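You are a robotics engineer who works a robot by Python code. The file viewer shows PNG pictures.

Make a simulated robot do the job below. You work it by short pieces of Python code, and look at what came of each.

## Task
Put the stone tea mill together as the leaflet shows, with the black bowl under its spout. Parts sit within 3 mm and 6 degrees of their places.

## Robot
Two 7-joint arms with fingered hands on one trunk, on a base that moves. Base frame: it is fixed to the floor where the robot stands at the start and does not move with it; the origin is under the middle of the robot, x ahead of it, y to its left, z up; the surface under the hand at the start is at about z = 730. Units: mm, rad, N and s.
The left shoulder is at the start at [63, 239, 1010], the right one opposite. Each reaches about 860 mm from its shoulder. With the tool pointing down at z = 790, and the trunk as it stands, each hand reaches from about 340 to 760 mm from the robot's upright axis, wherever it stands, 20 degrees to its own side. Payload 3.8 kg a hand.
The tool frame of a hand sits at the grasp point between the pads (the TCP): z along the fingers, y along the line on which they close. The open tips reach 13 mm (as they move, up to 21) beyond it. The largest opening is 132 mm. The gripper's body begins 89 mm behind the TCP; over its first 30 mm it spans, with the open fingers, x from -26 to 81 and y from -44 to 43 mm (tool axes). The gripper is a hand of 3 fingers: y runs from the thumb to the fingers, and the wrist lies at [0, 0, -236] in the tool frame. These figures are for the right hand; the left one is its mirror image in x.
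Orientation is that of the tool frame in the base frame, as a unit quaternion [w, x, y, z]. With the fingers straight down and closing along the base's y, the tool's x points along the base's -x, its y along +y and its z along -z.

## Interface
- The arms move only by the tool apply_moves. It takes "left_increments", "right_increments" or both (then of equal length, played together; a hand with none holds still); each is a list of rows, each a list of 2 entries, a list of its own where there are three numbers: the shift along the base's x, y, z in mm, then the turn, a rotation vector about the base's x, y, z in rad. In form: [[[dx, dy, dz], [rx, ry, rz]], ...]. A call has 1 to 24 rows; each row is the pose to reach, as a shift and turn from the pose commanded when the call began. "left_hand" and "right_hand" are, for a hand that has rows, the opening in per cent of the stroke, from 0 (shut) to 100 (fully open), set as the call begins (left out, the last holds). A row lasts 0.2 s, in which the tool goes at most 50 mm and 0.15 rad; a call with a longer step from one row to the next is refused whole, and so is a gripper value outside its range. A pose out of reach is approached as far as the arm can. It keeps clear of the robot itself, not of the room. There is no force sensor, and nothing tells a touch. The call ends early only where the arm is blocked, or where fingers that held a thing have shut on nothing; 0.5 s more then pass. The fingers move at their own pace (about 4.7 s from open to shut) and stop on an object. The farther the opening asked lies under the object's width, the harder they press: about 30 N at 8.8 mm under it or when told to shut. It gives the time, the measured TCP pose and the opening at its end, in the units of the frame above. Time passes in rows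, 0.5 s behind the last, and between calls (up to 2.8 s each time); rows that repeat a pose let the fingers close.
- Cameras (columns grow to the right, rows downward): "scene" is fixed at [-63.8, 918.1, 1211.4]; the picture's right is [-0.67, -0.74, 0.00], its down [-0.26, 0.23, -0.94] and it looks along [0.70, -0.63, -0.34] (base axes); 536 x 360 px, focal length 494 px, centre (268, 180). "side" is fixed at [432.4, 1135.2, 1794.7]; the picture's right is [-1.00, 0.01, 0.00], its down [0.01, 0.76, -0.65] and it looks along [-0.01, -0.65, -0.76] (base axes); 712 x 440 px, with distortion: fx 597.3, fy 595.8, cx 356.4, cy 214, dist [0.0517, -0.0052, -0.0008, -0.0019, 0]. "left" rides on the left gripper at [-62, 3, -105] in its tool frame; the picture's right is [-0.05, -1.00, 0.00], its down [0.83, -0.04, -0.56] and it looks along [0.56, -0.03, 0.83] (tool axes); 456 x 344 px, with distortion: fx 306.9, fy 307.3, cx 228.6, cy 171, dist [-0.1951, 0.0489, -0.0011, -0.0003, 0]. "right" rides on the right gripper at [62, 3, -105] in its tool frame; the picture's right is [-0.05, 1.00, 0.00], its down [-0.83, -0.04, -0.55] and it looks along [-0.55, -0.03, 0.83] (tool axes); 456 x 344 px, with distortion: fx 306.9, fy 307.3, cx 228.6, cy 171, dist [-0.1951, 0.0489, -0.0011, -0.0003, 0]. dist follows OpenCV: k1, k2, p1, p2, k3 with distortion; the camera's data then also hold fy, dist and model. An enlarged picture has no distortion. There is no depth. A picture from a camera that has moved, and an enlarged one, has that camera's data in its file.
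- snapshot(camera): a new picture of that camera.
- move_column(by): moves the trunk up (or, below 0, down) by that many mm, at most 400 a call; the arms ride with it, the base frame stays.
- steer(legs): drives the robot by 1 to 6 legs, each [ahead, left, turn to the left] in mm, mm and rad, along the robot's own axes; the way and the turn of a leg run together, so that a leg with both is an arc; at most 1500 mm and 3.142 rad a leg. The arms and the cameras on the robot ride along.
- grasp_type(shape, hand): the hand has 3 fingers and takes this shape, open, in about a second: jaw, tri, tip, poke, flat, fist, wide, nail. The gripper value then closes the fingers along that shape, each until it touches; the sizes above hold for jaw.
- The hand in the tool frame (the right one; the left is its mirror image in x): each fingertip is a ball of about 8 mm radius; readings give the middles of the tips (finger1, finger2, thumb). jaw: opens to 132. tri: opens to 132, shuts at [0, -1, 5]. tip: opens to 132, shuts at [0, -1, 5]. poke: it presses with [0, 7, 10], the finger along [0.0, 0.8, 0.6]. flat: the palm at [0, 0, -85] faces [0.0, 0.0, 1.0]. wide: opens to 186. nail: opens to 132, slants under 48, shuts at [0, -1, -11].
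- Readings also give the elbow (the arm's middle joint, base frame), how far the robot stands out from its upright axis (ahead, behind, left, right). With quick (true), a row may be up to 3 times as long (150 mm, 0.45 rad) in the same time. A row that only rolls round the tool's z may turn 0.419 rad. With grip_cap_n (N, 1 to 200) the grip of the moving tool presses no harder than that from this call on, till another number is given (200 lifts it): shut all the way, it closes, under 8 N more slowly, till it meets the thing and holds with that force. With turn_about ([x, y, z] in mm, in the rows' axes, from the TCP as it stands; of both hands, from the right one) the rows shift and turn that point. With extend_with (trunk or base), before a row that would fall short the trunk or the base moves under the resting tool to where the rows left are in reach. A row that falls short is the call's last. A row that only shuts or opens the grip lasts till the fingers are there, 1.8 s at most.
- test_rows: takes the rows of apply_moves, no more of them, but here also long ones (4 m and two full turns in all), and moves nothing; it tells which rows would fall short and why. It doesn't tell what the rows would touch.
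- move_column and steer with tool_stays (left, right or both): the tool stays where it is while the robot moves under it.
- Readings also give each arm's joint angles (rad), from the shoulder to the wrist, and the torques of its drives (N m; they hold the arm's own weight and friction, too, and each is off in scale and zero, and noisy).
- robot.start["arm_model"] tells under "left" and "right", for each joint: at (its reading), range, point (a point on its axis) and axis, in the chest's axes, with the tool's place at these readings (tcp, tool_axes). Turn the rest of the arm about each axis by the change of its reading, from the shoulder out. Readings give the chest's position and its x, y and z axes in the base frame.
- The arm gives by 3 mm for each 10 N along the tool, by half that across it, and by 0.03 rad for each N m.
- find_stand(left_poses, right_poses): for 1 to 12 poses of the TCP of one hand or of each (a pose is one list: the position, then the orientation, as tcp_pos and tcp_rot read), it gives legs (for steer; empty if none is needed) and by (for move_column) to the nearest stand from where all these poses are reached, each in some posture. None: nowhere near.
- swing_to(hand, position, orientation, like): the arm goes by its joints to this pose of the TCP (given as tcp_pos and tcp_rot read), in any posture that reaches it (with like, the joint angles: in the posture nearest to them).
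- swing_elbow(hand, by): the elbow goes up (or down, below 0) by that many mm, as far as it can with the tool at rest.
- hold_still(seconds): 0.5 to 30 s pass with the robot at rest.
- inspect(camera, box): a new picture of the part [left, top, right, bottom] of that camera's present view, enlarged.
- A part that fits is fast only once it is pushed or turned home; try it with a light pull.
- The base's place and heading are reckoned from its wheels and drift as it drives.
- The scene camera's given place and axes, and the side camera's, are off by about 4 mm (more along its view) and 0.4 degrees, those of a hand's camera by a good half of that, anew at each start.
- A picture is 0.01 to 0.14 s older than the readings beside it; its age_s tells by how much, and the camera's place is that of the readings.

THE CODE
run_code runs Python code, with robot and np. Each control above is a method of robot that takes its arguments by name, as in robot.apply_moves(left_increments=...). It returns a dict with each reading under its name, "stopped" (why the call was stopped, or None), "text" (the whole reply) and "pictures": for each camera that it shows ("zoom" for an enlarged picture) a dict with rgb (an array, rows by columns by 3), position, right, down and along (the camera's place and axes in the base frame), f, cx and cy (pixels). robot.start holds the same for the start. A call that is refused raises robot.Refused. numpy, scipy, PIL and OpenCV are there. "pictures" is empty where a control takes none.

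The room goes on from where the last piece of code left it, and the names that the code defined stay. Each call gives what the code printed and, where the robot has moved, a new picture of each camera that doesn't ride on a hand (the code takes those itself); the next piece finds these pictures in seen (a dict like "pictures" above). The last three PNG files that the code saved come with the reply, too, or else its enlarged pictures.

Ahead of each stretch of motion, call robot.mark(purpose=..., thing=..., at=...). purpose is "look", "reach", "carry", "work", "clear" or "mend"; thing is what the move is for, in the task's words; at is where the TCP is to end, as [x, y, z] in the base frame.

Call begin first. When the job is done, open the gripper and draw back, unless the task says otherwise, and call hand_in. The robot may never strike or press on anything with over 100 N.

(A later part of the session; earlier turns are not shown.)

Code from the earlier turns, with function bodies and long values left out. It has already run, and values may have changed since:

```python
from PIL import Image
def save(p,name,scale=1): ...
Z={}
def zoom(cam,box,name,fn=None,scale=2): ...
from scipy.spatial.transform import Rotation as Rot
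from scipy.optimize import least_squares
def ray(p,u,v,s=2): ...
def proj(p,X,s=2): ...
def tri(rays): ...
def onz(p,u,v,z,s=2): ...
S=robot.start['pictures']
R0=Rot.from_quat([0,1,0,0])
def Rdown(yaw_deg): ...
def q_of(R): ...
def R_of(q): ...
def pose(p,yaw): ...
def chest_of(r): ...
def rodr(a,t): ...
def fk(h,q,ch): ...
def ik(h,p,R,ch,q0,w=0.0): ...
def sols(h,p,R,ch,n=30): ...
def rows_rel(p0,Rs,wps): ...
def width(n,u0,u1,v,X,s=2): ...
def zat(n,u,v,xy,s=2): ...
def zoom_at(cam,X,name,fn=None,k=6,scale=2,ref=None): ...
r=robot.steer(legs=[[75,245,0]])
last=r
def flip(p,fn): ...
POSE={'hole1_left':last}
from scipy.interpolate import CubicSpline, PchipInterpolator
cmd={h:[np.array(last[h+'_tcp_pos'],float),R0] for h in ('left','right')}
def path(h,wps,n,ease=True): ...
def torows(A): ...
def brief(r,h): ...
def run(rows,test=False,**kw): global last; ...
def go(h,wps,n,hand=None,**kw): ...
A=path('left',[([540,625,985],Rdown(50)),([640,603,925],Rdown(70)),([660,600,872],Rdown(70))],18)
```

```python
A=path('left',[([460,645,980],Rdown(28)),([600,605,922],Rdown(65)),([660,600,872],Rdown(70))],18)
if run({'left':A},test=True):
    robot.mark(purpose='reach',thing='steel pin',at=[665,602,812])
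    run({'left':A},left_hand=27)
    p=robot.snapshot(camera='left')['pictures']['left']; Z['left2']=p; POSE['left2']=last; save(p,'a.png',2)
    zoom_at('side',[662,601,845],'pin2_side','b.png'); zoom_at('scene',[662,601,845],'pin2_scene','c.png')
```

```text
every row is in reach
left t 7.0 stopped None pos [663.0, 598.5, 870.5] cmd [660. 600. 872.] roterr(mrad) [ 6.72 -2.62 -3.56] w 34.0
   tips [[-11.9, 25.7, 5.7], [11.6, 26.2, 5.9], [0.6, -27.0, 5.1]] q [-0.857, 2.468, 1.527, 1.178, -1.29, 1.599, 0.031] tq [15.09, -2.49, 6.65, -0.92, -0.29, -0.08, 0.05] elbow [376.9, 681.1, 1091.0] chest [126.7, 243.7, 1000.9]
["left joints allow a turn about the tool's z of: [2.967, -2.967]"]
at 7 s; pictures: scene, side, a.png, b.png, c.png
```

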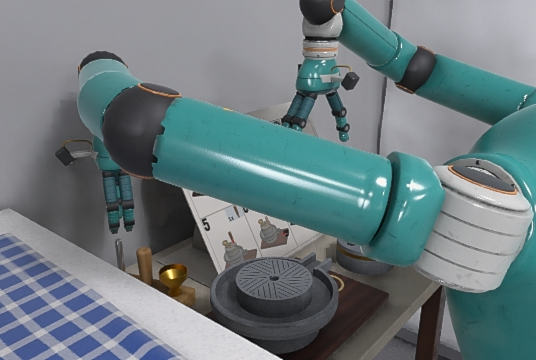

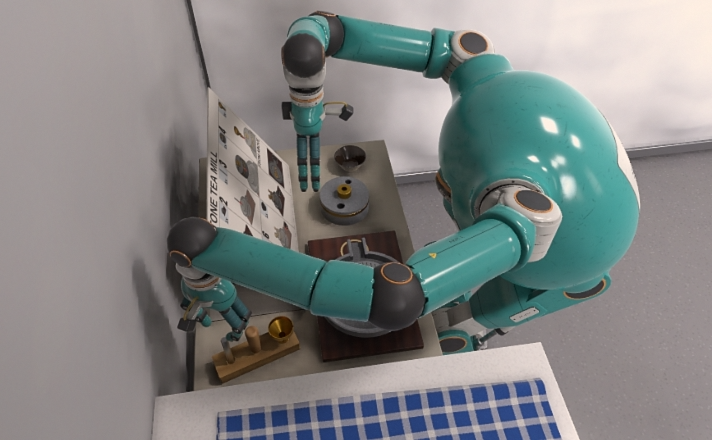

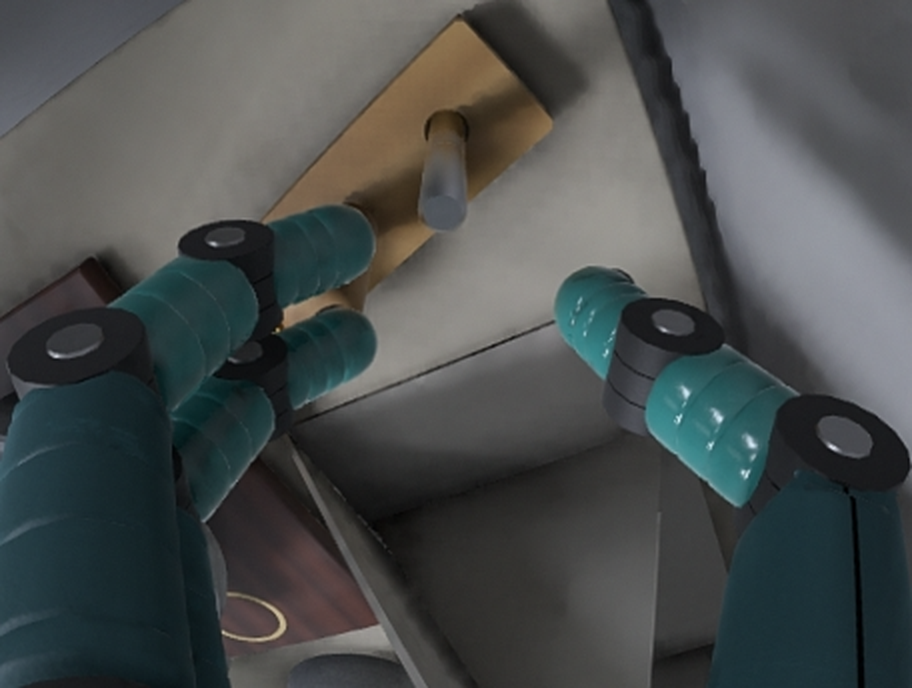

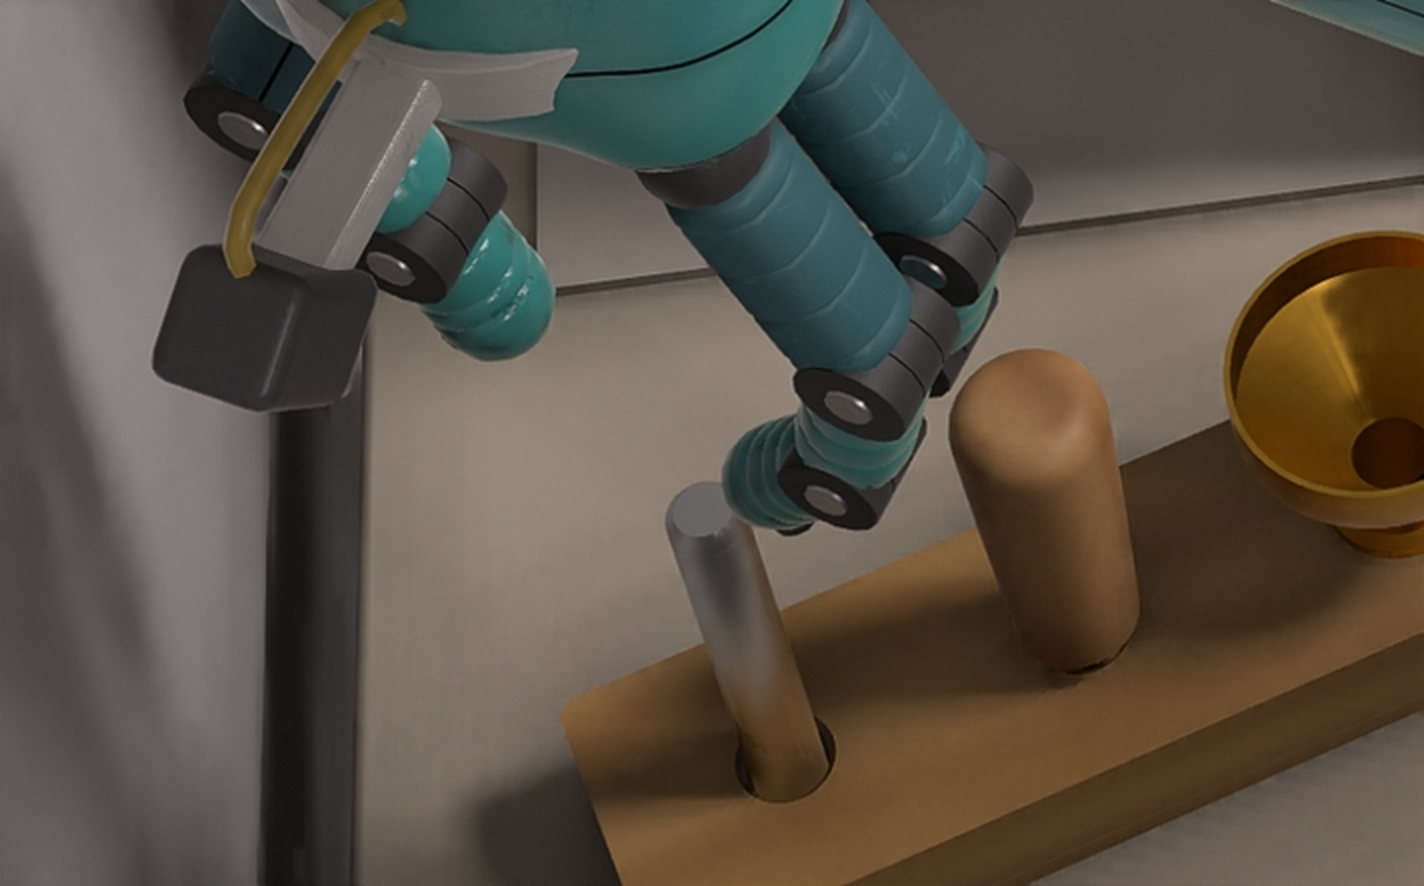

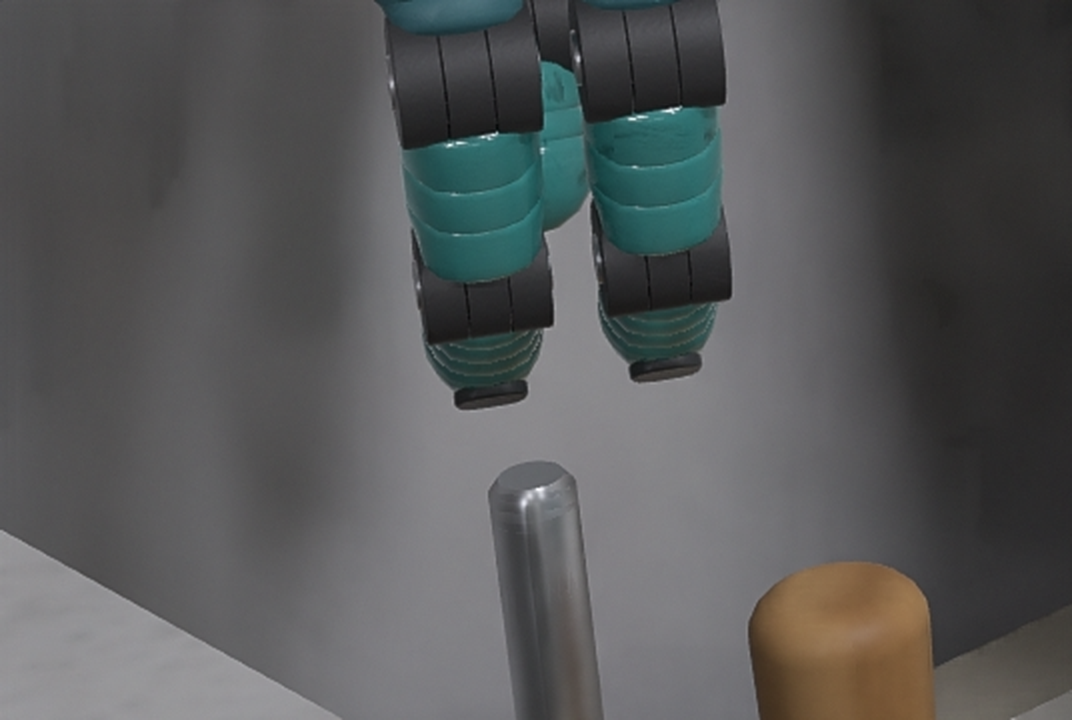

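```python
from PIL import ImageDraw
def tips_w(r,h): return R_of(r[h+'_tcp_rot']).apply(np.array(r[h+'_fingertips'],float))+np.array(r[h+'_tcp_pos'])
def sphere_outline(p,c,rad,n=48):
    d=c-p['position'];L=np.linalg.norm(d);d=d/L
    a=np.cross(d,p['down']);a/=np.linalg.norm(a);b=np.cross(d,a)
    t=np.linspace(0,2*np.pi,n,endpoint=False); rr=rad*np.sqrt(1-(rad/L)**2)
    return c-d*rad*rad/L+rr*(np.outer(np.cos(t),a)+np.outer(np.sin(t),b))
def circ(c,rad,n=72):
    t=np.linspace(0,2*np.pi,n,endpoint=False); return np.array(c,float)+rad*np.stack([np.cos(t),np.sin(t),0*t],1)
def overlay(p,sets,fn,s=2,gain=1.0):
    im=Image.fromarray(np.clip(p['rgb'].astype(float)*gain,0,255).astype(np.uint8)); im=im.resize((im.width*s,im.height*s),Image.LANCZOS); d=ImageDraw.Draw(im)
    cols=['red','yellow','lime','magenta','cyan','white']
    for i,X in enumerate(sets):
        for u,v in proj(p,X,s): d.ellipse([u-1.5,v-1.5,u+0.5,v+0.5],fill=cols[i%6])
    im.save(fn)
p=zoom('left',[130,40,330,200],'tips2_left'); POSE['tips2_left']=last
T=tips_w(last,'left')
overlay(p,[sphere_outline(p,t,8) for t in T]+[circ([665.2,601.8,826.7],4.5),circ([665.7,602,745.7],7.5)],'a.png',3)
for n,fn in (('pin2_side','b.png'),('pin2_scene','c.png')):
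    overlay(Z[n],[sphere_outline(Z[n],t,8) for t in T]+[circ([665.2,601.8,826.7],4.5)],fn)
Rt=R_of(last['left_tcp_rot']); print(Rt.inv().apply(p['position']-np.array(last['left_tcp_pos'])), last['left_tcp_rot'])
np.set_printoptions(precision=4); print(Rt.inv().apply([p['right'],p['down'],p['along']]))
for n in ('hole1_left',):
    Rt=R_of(POSE[n]['left_tcp_rot']); q=Z[n]; print(Rt.inv().apply(q['position']-np.array(POSE[n]['left_tcp_pos'])));print(Rt.inv().apply([q['right'],q['down'],q['along']]))
np.set_printoptions(precision=2)
```

```text
[ -61.41    3.12 -105.26] [0.003, -0.572, 0.82, 0.002]
[[-0.0495 -0.9988 -0.0023]
 [ 0.8304 -0.0399 -0.5557]
 [ 0.555  -0.0294  0.8313]]
[ -64.312     3.2282 -104.4436]
[[-0.0538 -0.9986 -0.0007]
 [ 0.8295 -0.0443 -0.5567]
 [ 0.5559 -0.0305  0.8307]]
at 7 s; pictures: a.png, b.png, c.png
```

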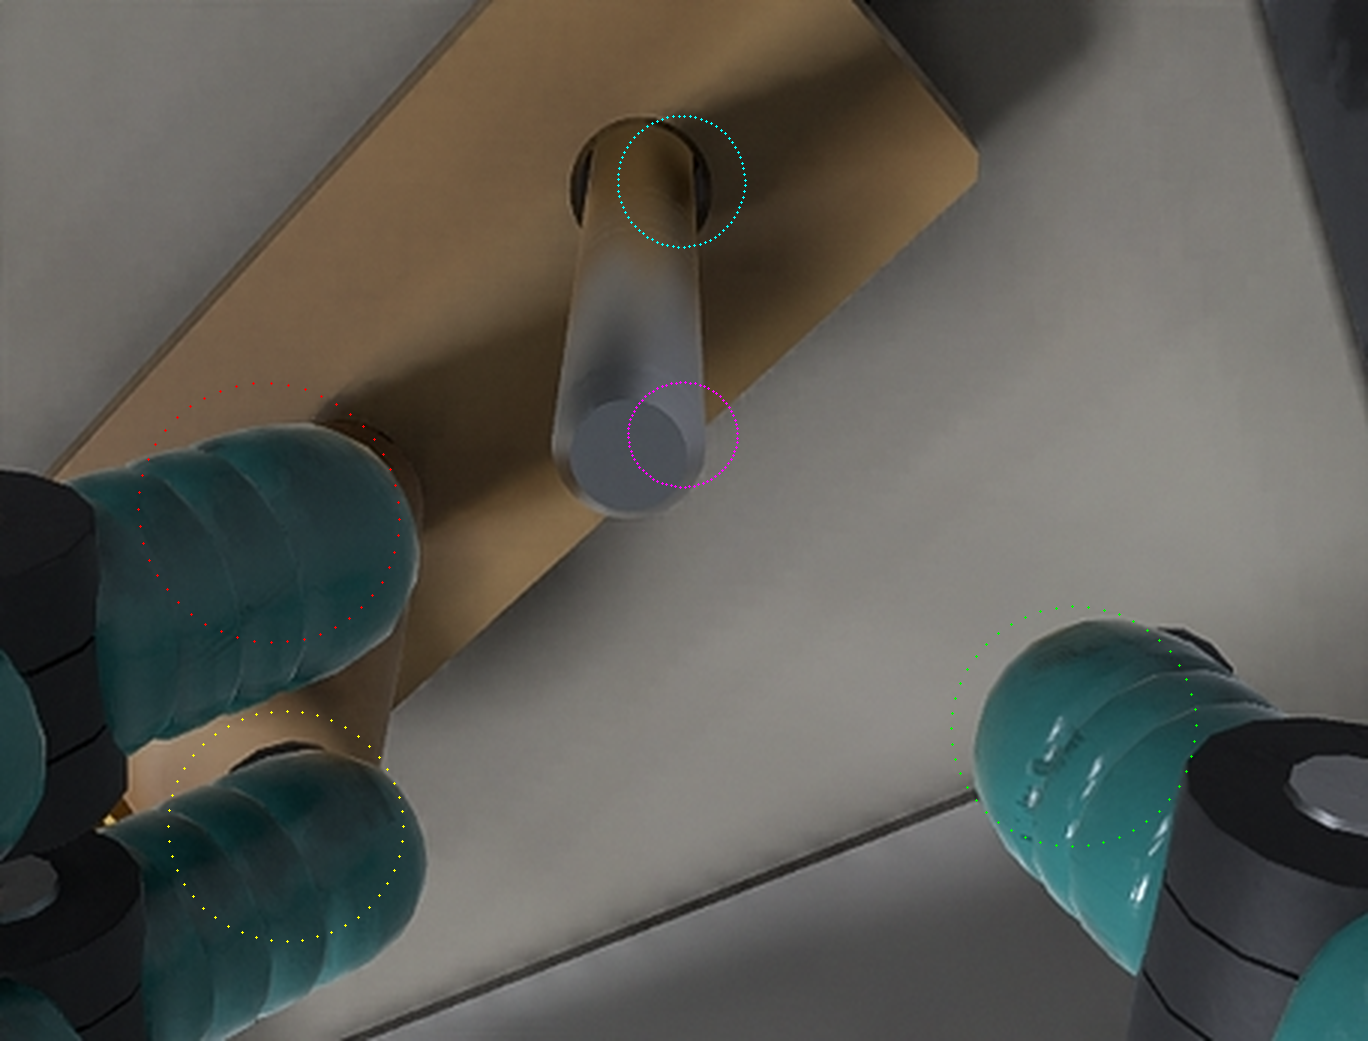

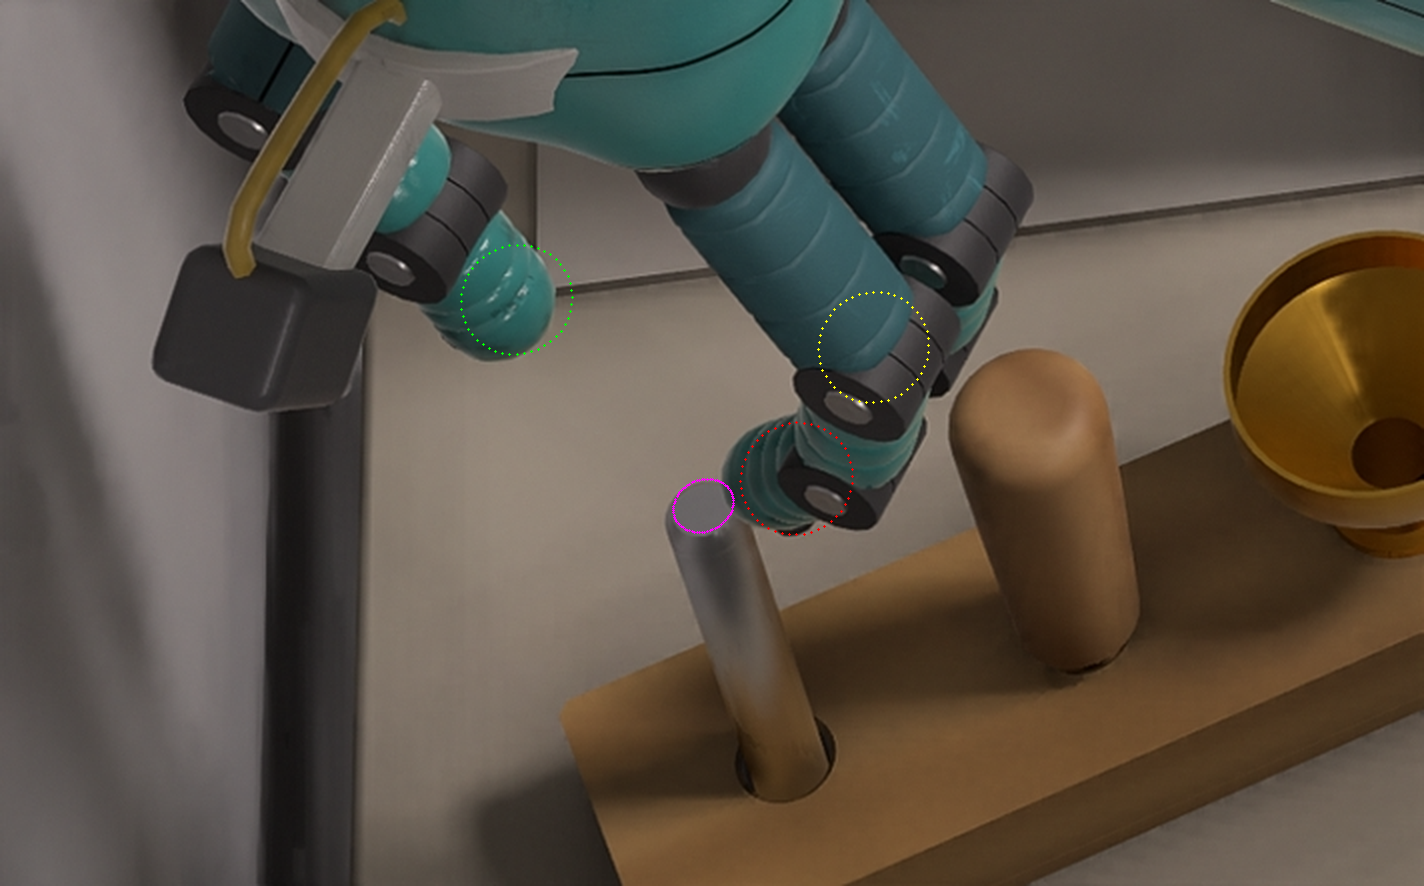

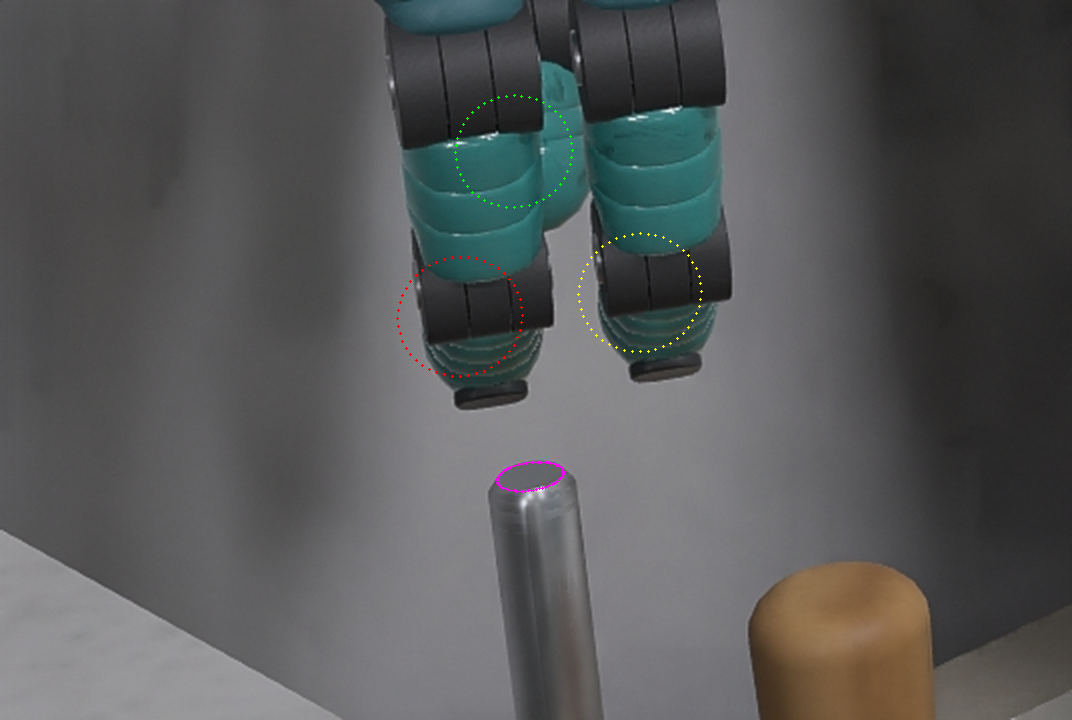

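```python
def orth(M):
    U,_,V=np.linalg.svd(np.array(M,float)); return U@V
CAM={'left':[np.array([-62.5,3.1,-104.8]),orth([[-0.0515,-0.9987,-0.001],[0.830,-0.042,-0.556],[0.555,-0.030,0.831]])],
     'right':[np.array([62.5,3.1,-104.8]),orth([[-0.0515,0.9987,0.001],[-0.830,-0.042,-0.556],[-0.555,-0.030,0.831]])]}
def toolcam(p,h):
    q=dict(p); q['position']=CAM[h][0].copy(); q['right'],q['down'],q['along']=CAM[h][1]; return q
def worldcam(p,h,pos,R):
    q=dict(p); q['position']=R.apply(CAM[h][0])+pos; q['right'],q['down'],q['along']=R.apply(CAM[h][1]); return q
# silhouette points of the tips (3x picture)
sil=[[(330,424),(385,461),(419,545),(400,622)],[(340,755),(400,785),(426,860),(400,935)],[(975,755),(1000,675),(1060,628),(985,805)]]
Tt=np.array([[-12,25.9,5.7],[12,25.9,5.7],[0,-26.8,5.0]])
pc=toolcam(Z['tips2_left'],'left')
def f(x):
    res=[]
    for t,pts in zip(Tt,sil):
        for u,v in pts:
            o,d=ray(pc,u,v,3); res.append((np.linalg.norm(np.cross(t-o-x[:3],d))-x[3])/0.2)
    return np.r_[res,x[:3]/2.5,(x[3]-8)/0.3]
s=least_squares(f,[0,0,0,8]); print(s.x,s.fun*0.2)
CAM['left'][0]+=s.x[:3]; print(CAM['left'][0])
Rt=R_of(last['left_tcp_rot'])
w=worldcam(Z['tips2_left'],'left',np.zeros(3),Rt)
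for dz in (-36,-38,-40,-42):
    print(dz,onz(w,629,457,dz,3),onz(w,641,189,dz-81,3))
for i,(a,b) in enumerate([((779,474),(484,336)),(None,None),((499,305),(535,174))]):
    if a: 
        X,e=tri([ray(Z['pin2_side'],*a),ray(Z['pin2_scene'],*b)]); print(X-Rt.apply(Tt[i]),e)
# resection from known points
w1=worldcam(Z['left2'],'left',np.zeros(3),Rt)
pts=[([665.16,601.81,826.7],ray(w,629,457,3)),([702.7,592.8,746],ray(w,980,167,3)),([681,637.3,746],ray(w1,459,15,2))]
print(tri([(np.array(X)-o,d) for X,(o,d) in pts]))
```

```text
[-0.49  1.55  0.77  7.99] [-0.15 -0.11 -0.03  0.25 -0.31  0.12 -0.09 -0.01 -0.2   0.04  0.53 -0.04 -0.04  0.12  0.06 -0.  ]
[ -62.99    4.65 -104.03]
-36 [ -2.33   8.23 -36.  ] [  -2.35    8.4  -117.  ]
-38 [ -2.6    7.49 -38.  ] [  -2.53    7.94 -119.  ]
-40 [ -2.88   6.75 -40.  ] [  -2.7     7.47 -121.  ]
-42 [ -3.16   6.02 -42.  ] [  -2.88    7.   -123.  ]
[667.33 593.85 864.63] [0.27 0.27]
[667.45 593.9  863.81] [0.77 0.77]
(array([667.52, 592.5 , 860.21]), array([0.41, 0.51, 0.38]))
at 7 s; pictures: none, as the robot has not moved
```

```python
offL=np.array([667.5,593.9,864.2])-cmd['left'][0]   # F = cmd + offL
RL=Rdown(60)
pinF=np.array([665.2,601.8,826.7])
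g=pinF-offL-RL.apply([0,3,0])+[0,0,-13]
print(g)
robot.mark(purpose='reach',thing='steel pin',at=g.tolist())
go('left',[(g+[0,0,28],RL),(g,RL)],6,hand=17)
def look(h,name,box=[130,60,330,220],fn='a.png',s=3):
    p=zoom(h,box,name,fn,s); POSE[name]=last; return p
look('left','g3_left')
zoom_at('side',[662,601,815],'pin3_side','b.png'); zoom_at('scene',[662,601,815],'pin3_scene','c.png');
```

```text
[660.3 606.4 821.5]
left t 8.7 stopped None pos [661.9, 606.4, 822.9] cmd [660.3 606.4 821.5] roterr(mrad) [ 9.2  -3.93  2.76] w 21.8
   tips [[-12.2, 18.6, 4.6], [11.4, 19.1, 5.1], [0.1, -20.3, 4.1]] q [-0.906, 2.456, 1.44, 1.222, -1.269, 1.464, -0.141] tq [14.92, -2.9, 6.97, -0.89, -0.16, -0.06, 0.09] elbow [372.9, 688.9, 1080.4] chest [127.0, 244.0, 1002.3]
["left joints allow a turn about the tool's z of: [2.793, -3.142]"]
at 9 s; pictures: scene, side, a.png, b.png, c.png
```

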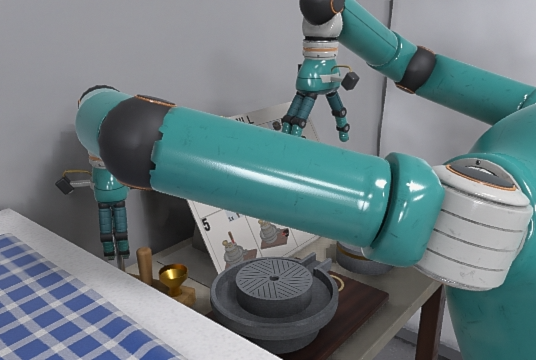

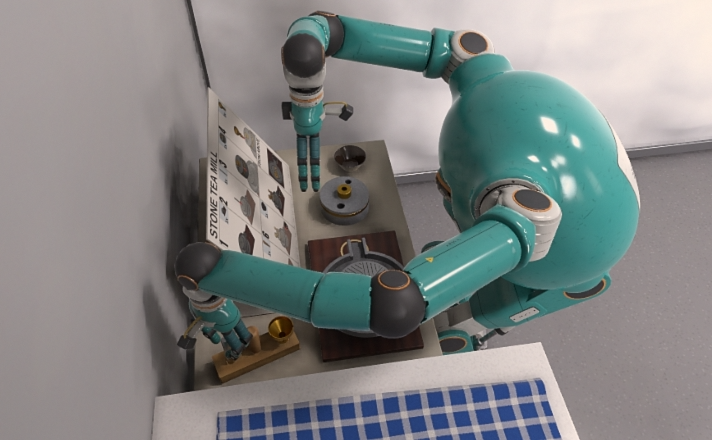

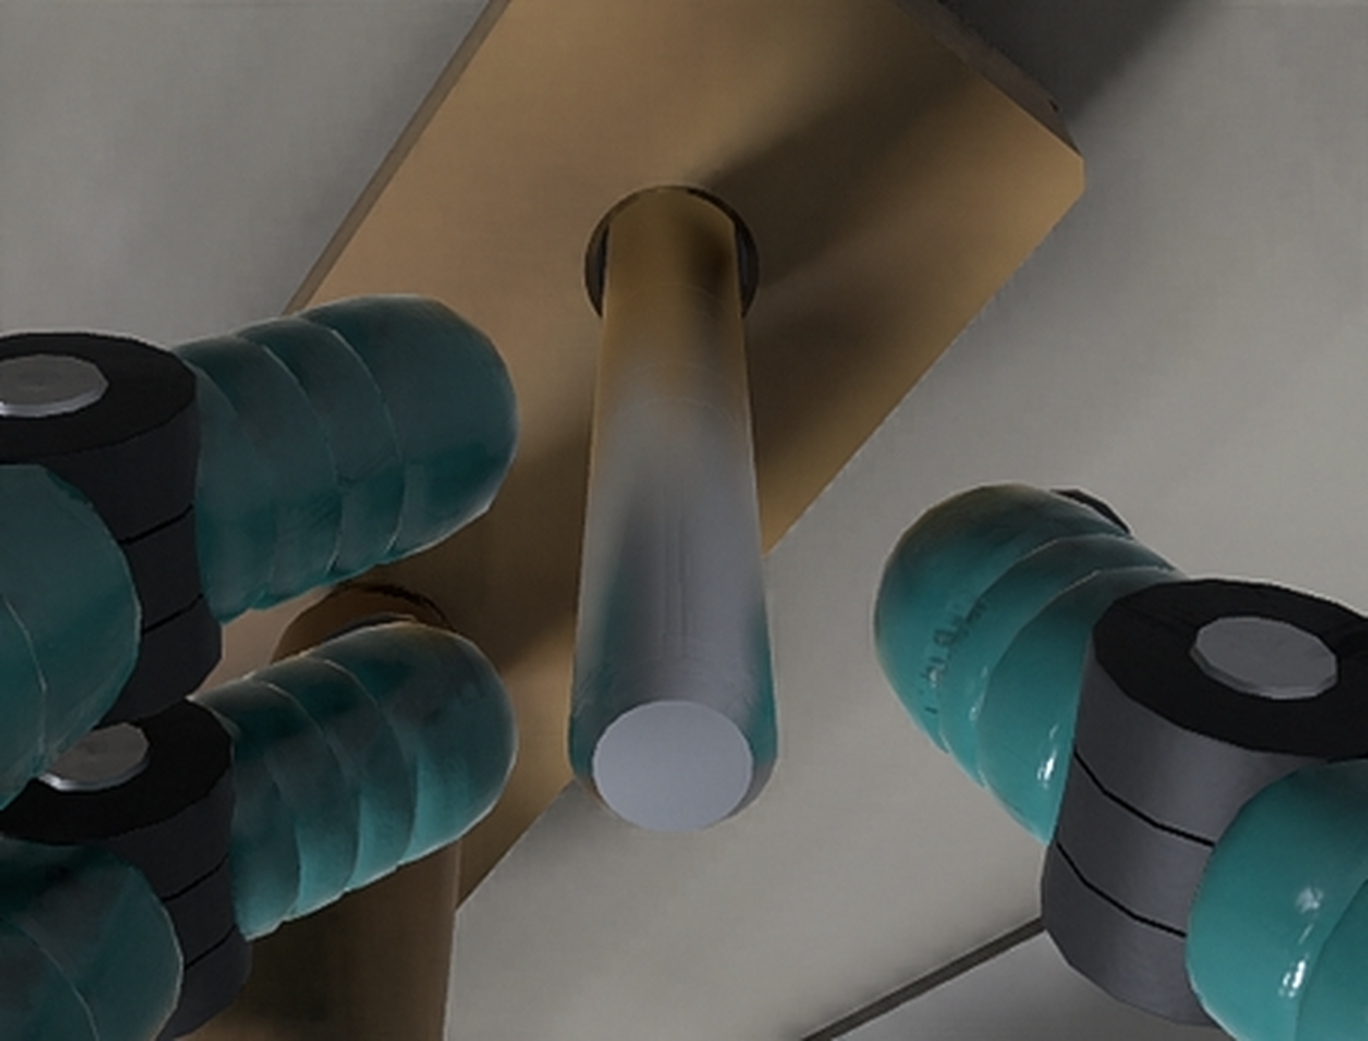

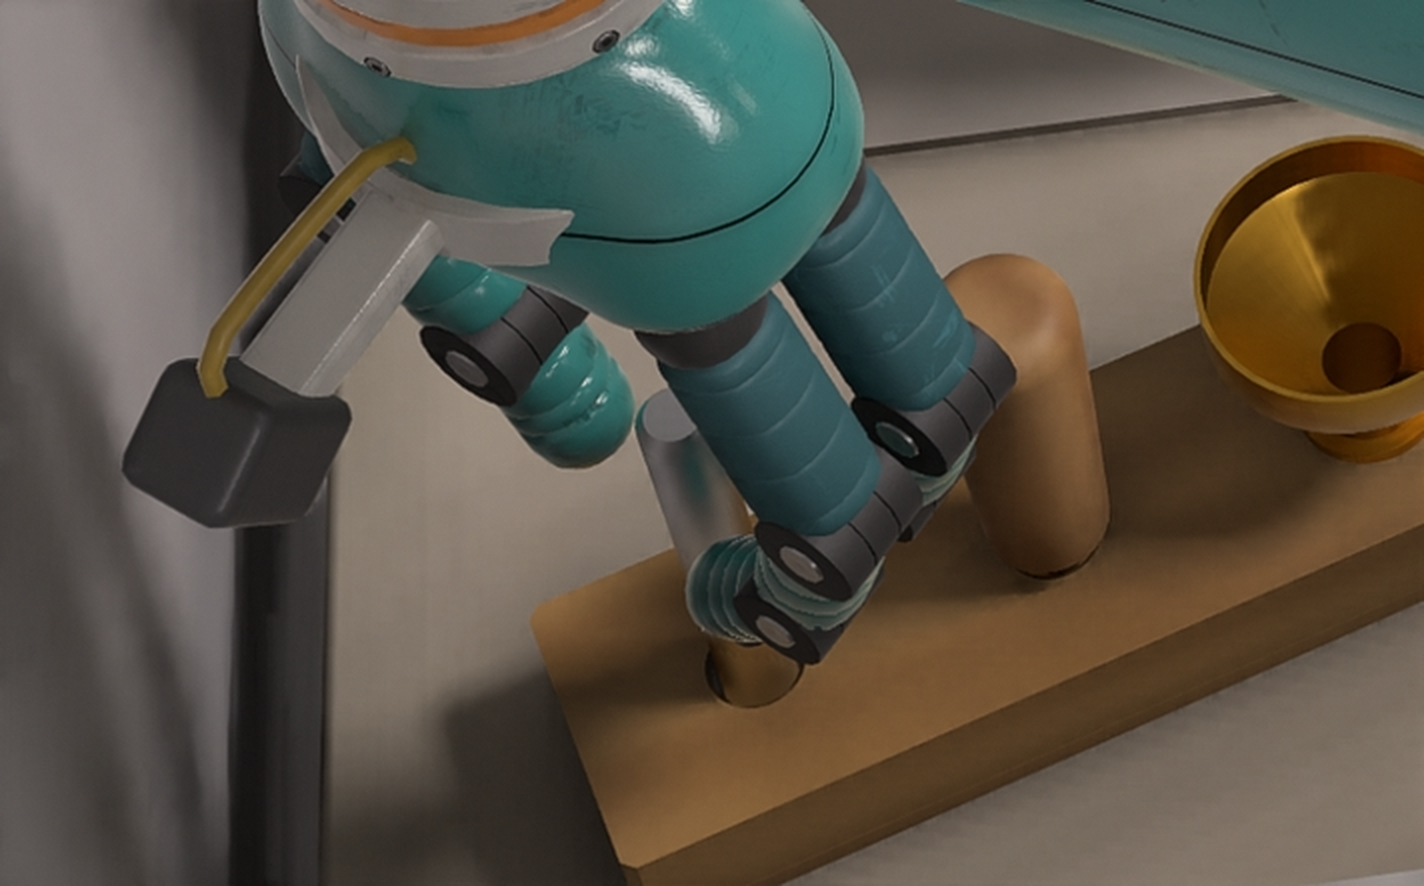

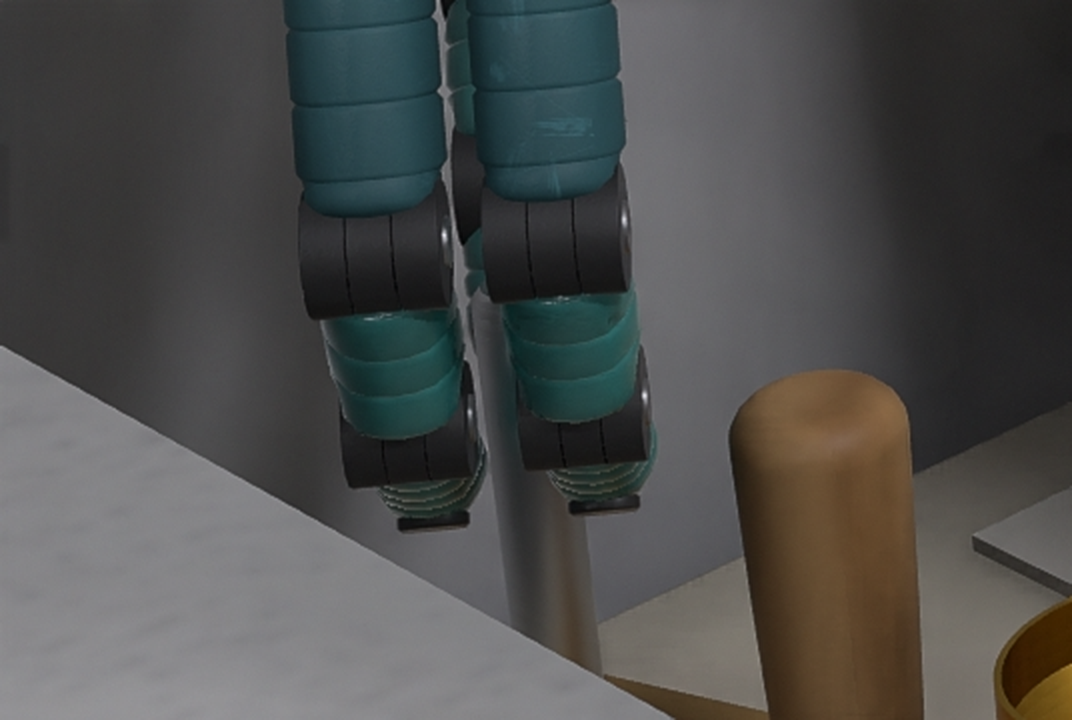

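```python
pc=toolcam(Z['g3_left'],'left')
for z in (-11,-12,-13,-14): print(onz(pc,673,765,z,3),onz(pc,672,268,z+81,3))
pt=onz(pc,673,765,-12.5,3)
sh=RL.apply([0,pt[1]-2.8,0]); print(sh)
robot.mark(purpose='reach',thing='steel pin',at=(cmd['left'][0]+sh).tolist())
run({'left':np.array([np.r_[sh,0,0,0]]*2)},left_hand=0,grip_cap_n=10)
look('left','g4_left')
zoom_at('side',[662,601,815],'pin4_side','b.png'); zoom_at('scene',[662,601,815],'pin4_scene','c.png');
```

```text
[  1.93   1.22 -11.  ] [ 1.43  1.27 70.  ]
[  1.23   1.26 -12.  ] [ 1.06  1.29 69.  ]
[  0.53   1.3  -13.  ] [ 0.69  1.31 68.  ]
[ -0.17   1.33 -14.  ] [ 0.32  1.32 67.  ]
[ 1.32 -0.76  0.  ]
left t 9.6 stopped None pos [662.9, 606.1, 820.7] cmd [661.62 605.64 821.5 ] roterr(mrad) [ 9.2  -3.93  4.49] w 0.0
   tips [[-12.1, 8.4, 5.4], [12.9, 8.4, 6.3], [-0.1, -11.5, 5.0]] q [-0.906, 2.463, 1.438, 1.211, -1.267, 1.464, -0.147] tq [15.32, -2.43, 6.83, -1.09, -0.19, 0.04, 0.03] elbow [378.3, 688.5, 1078.9] chest [126.9, 244.0, 1002.3]
["left joints allow a turn about the tool's z of: [2.793, -3.142]"]
at 10 s; pictures: scene, side, a.png, b.png, c.png
```

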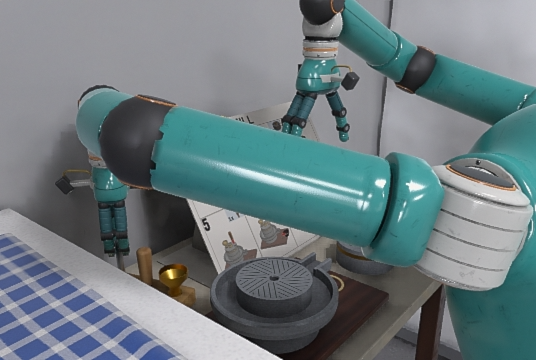

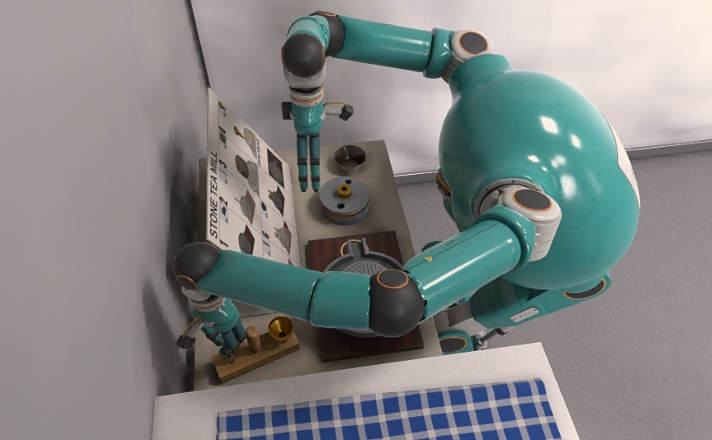

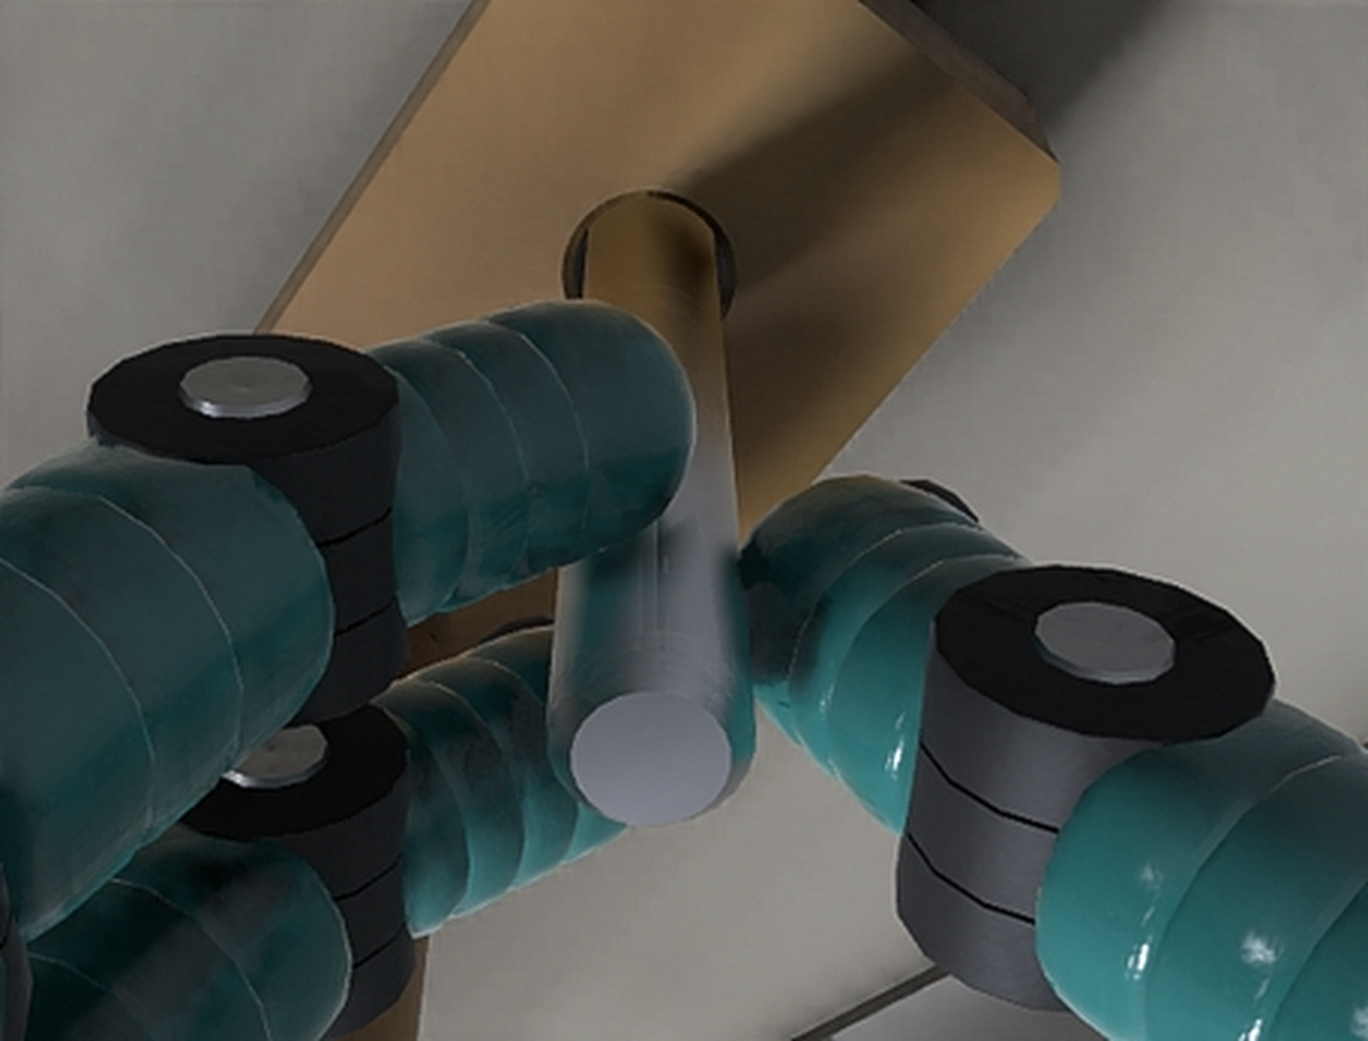

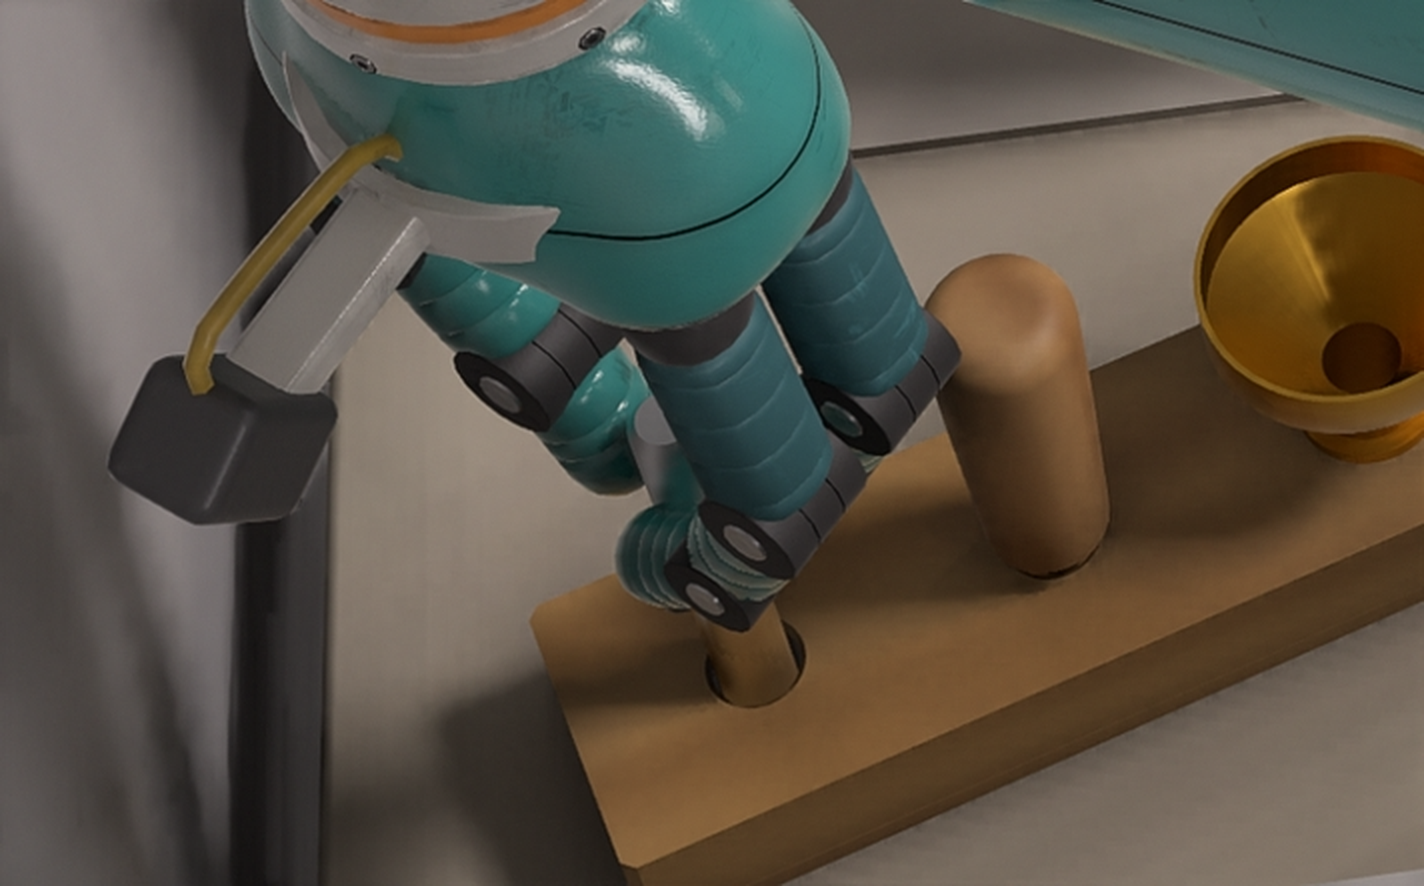

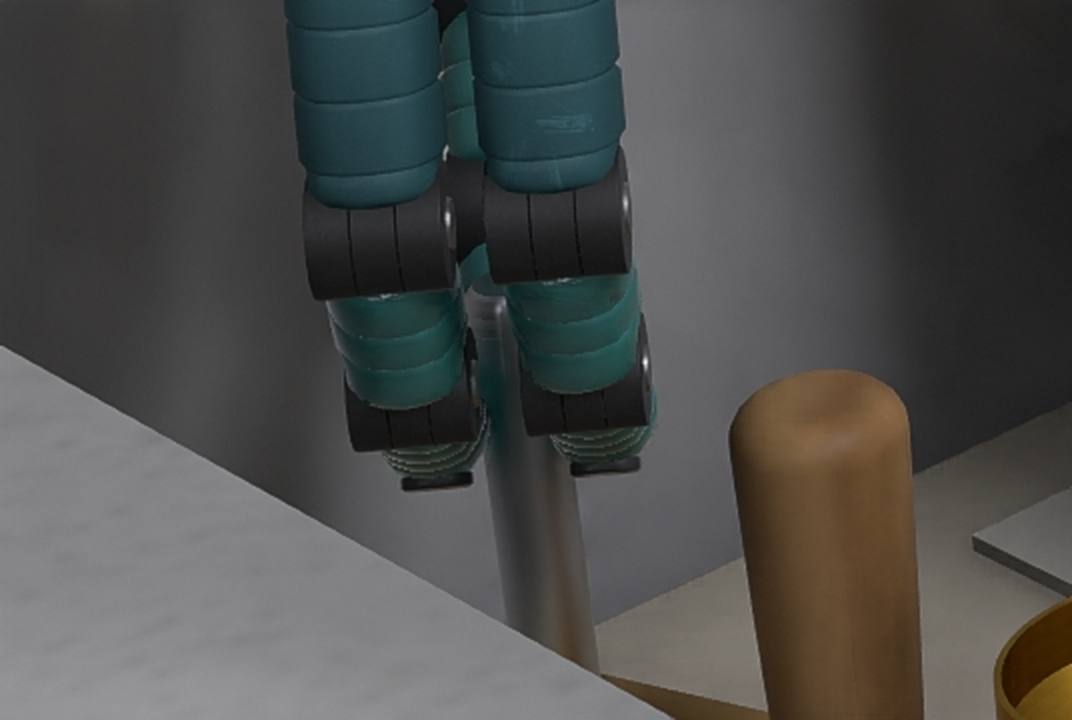

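```python
g=cmd['left'][0].copy(); pin_grasp=g.copy()
robot.mark(purpose='carry',thing='steel pin',at=[403,484,885])
go('left',[(g+[0,0,50],None)],6)
look('left','g5_left')
zoom_at('side',[662,601,815],'pin5_side','b.png'); zoom_at('scene',[662,601,815],'pin5_scene','c.png');
```

```text
left t 11.1 stopped None pos [662.0, 605.9, 871.3] cmd [661.62 605.64 871.5 ] roterr(mrad) [ 5.73 -5.93  0.03] w 2.5
   tips [[-12.6, 3.2, 3.6], [12.1, 7.3, 4.8], [-0.3, -7.7, 2.9]] q [-0.805, 2.463, 1.433, 1.173, -1.244, 1.567, -0.161] tq [15.37, -1.11, 6.91, -1.5, -0.12, 0.05, 0.01] elbow [372.1, 683.7, 1096.3] chest [127.0, 244.1, 1002.3]
["left joints allow a turn about the tool's z of: [2.793, -3.142]"]
at 11 s; pictures: scene, side, a.png, b.png, c.png
```

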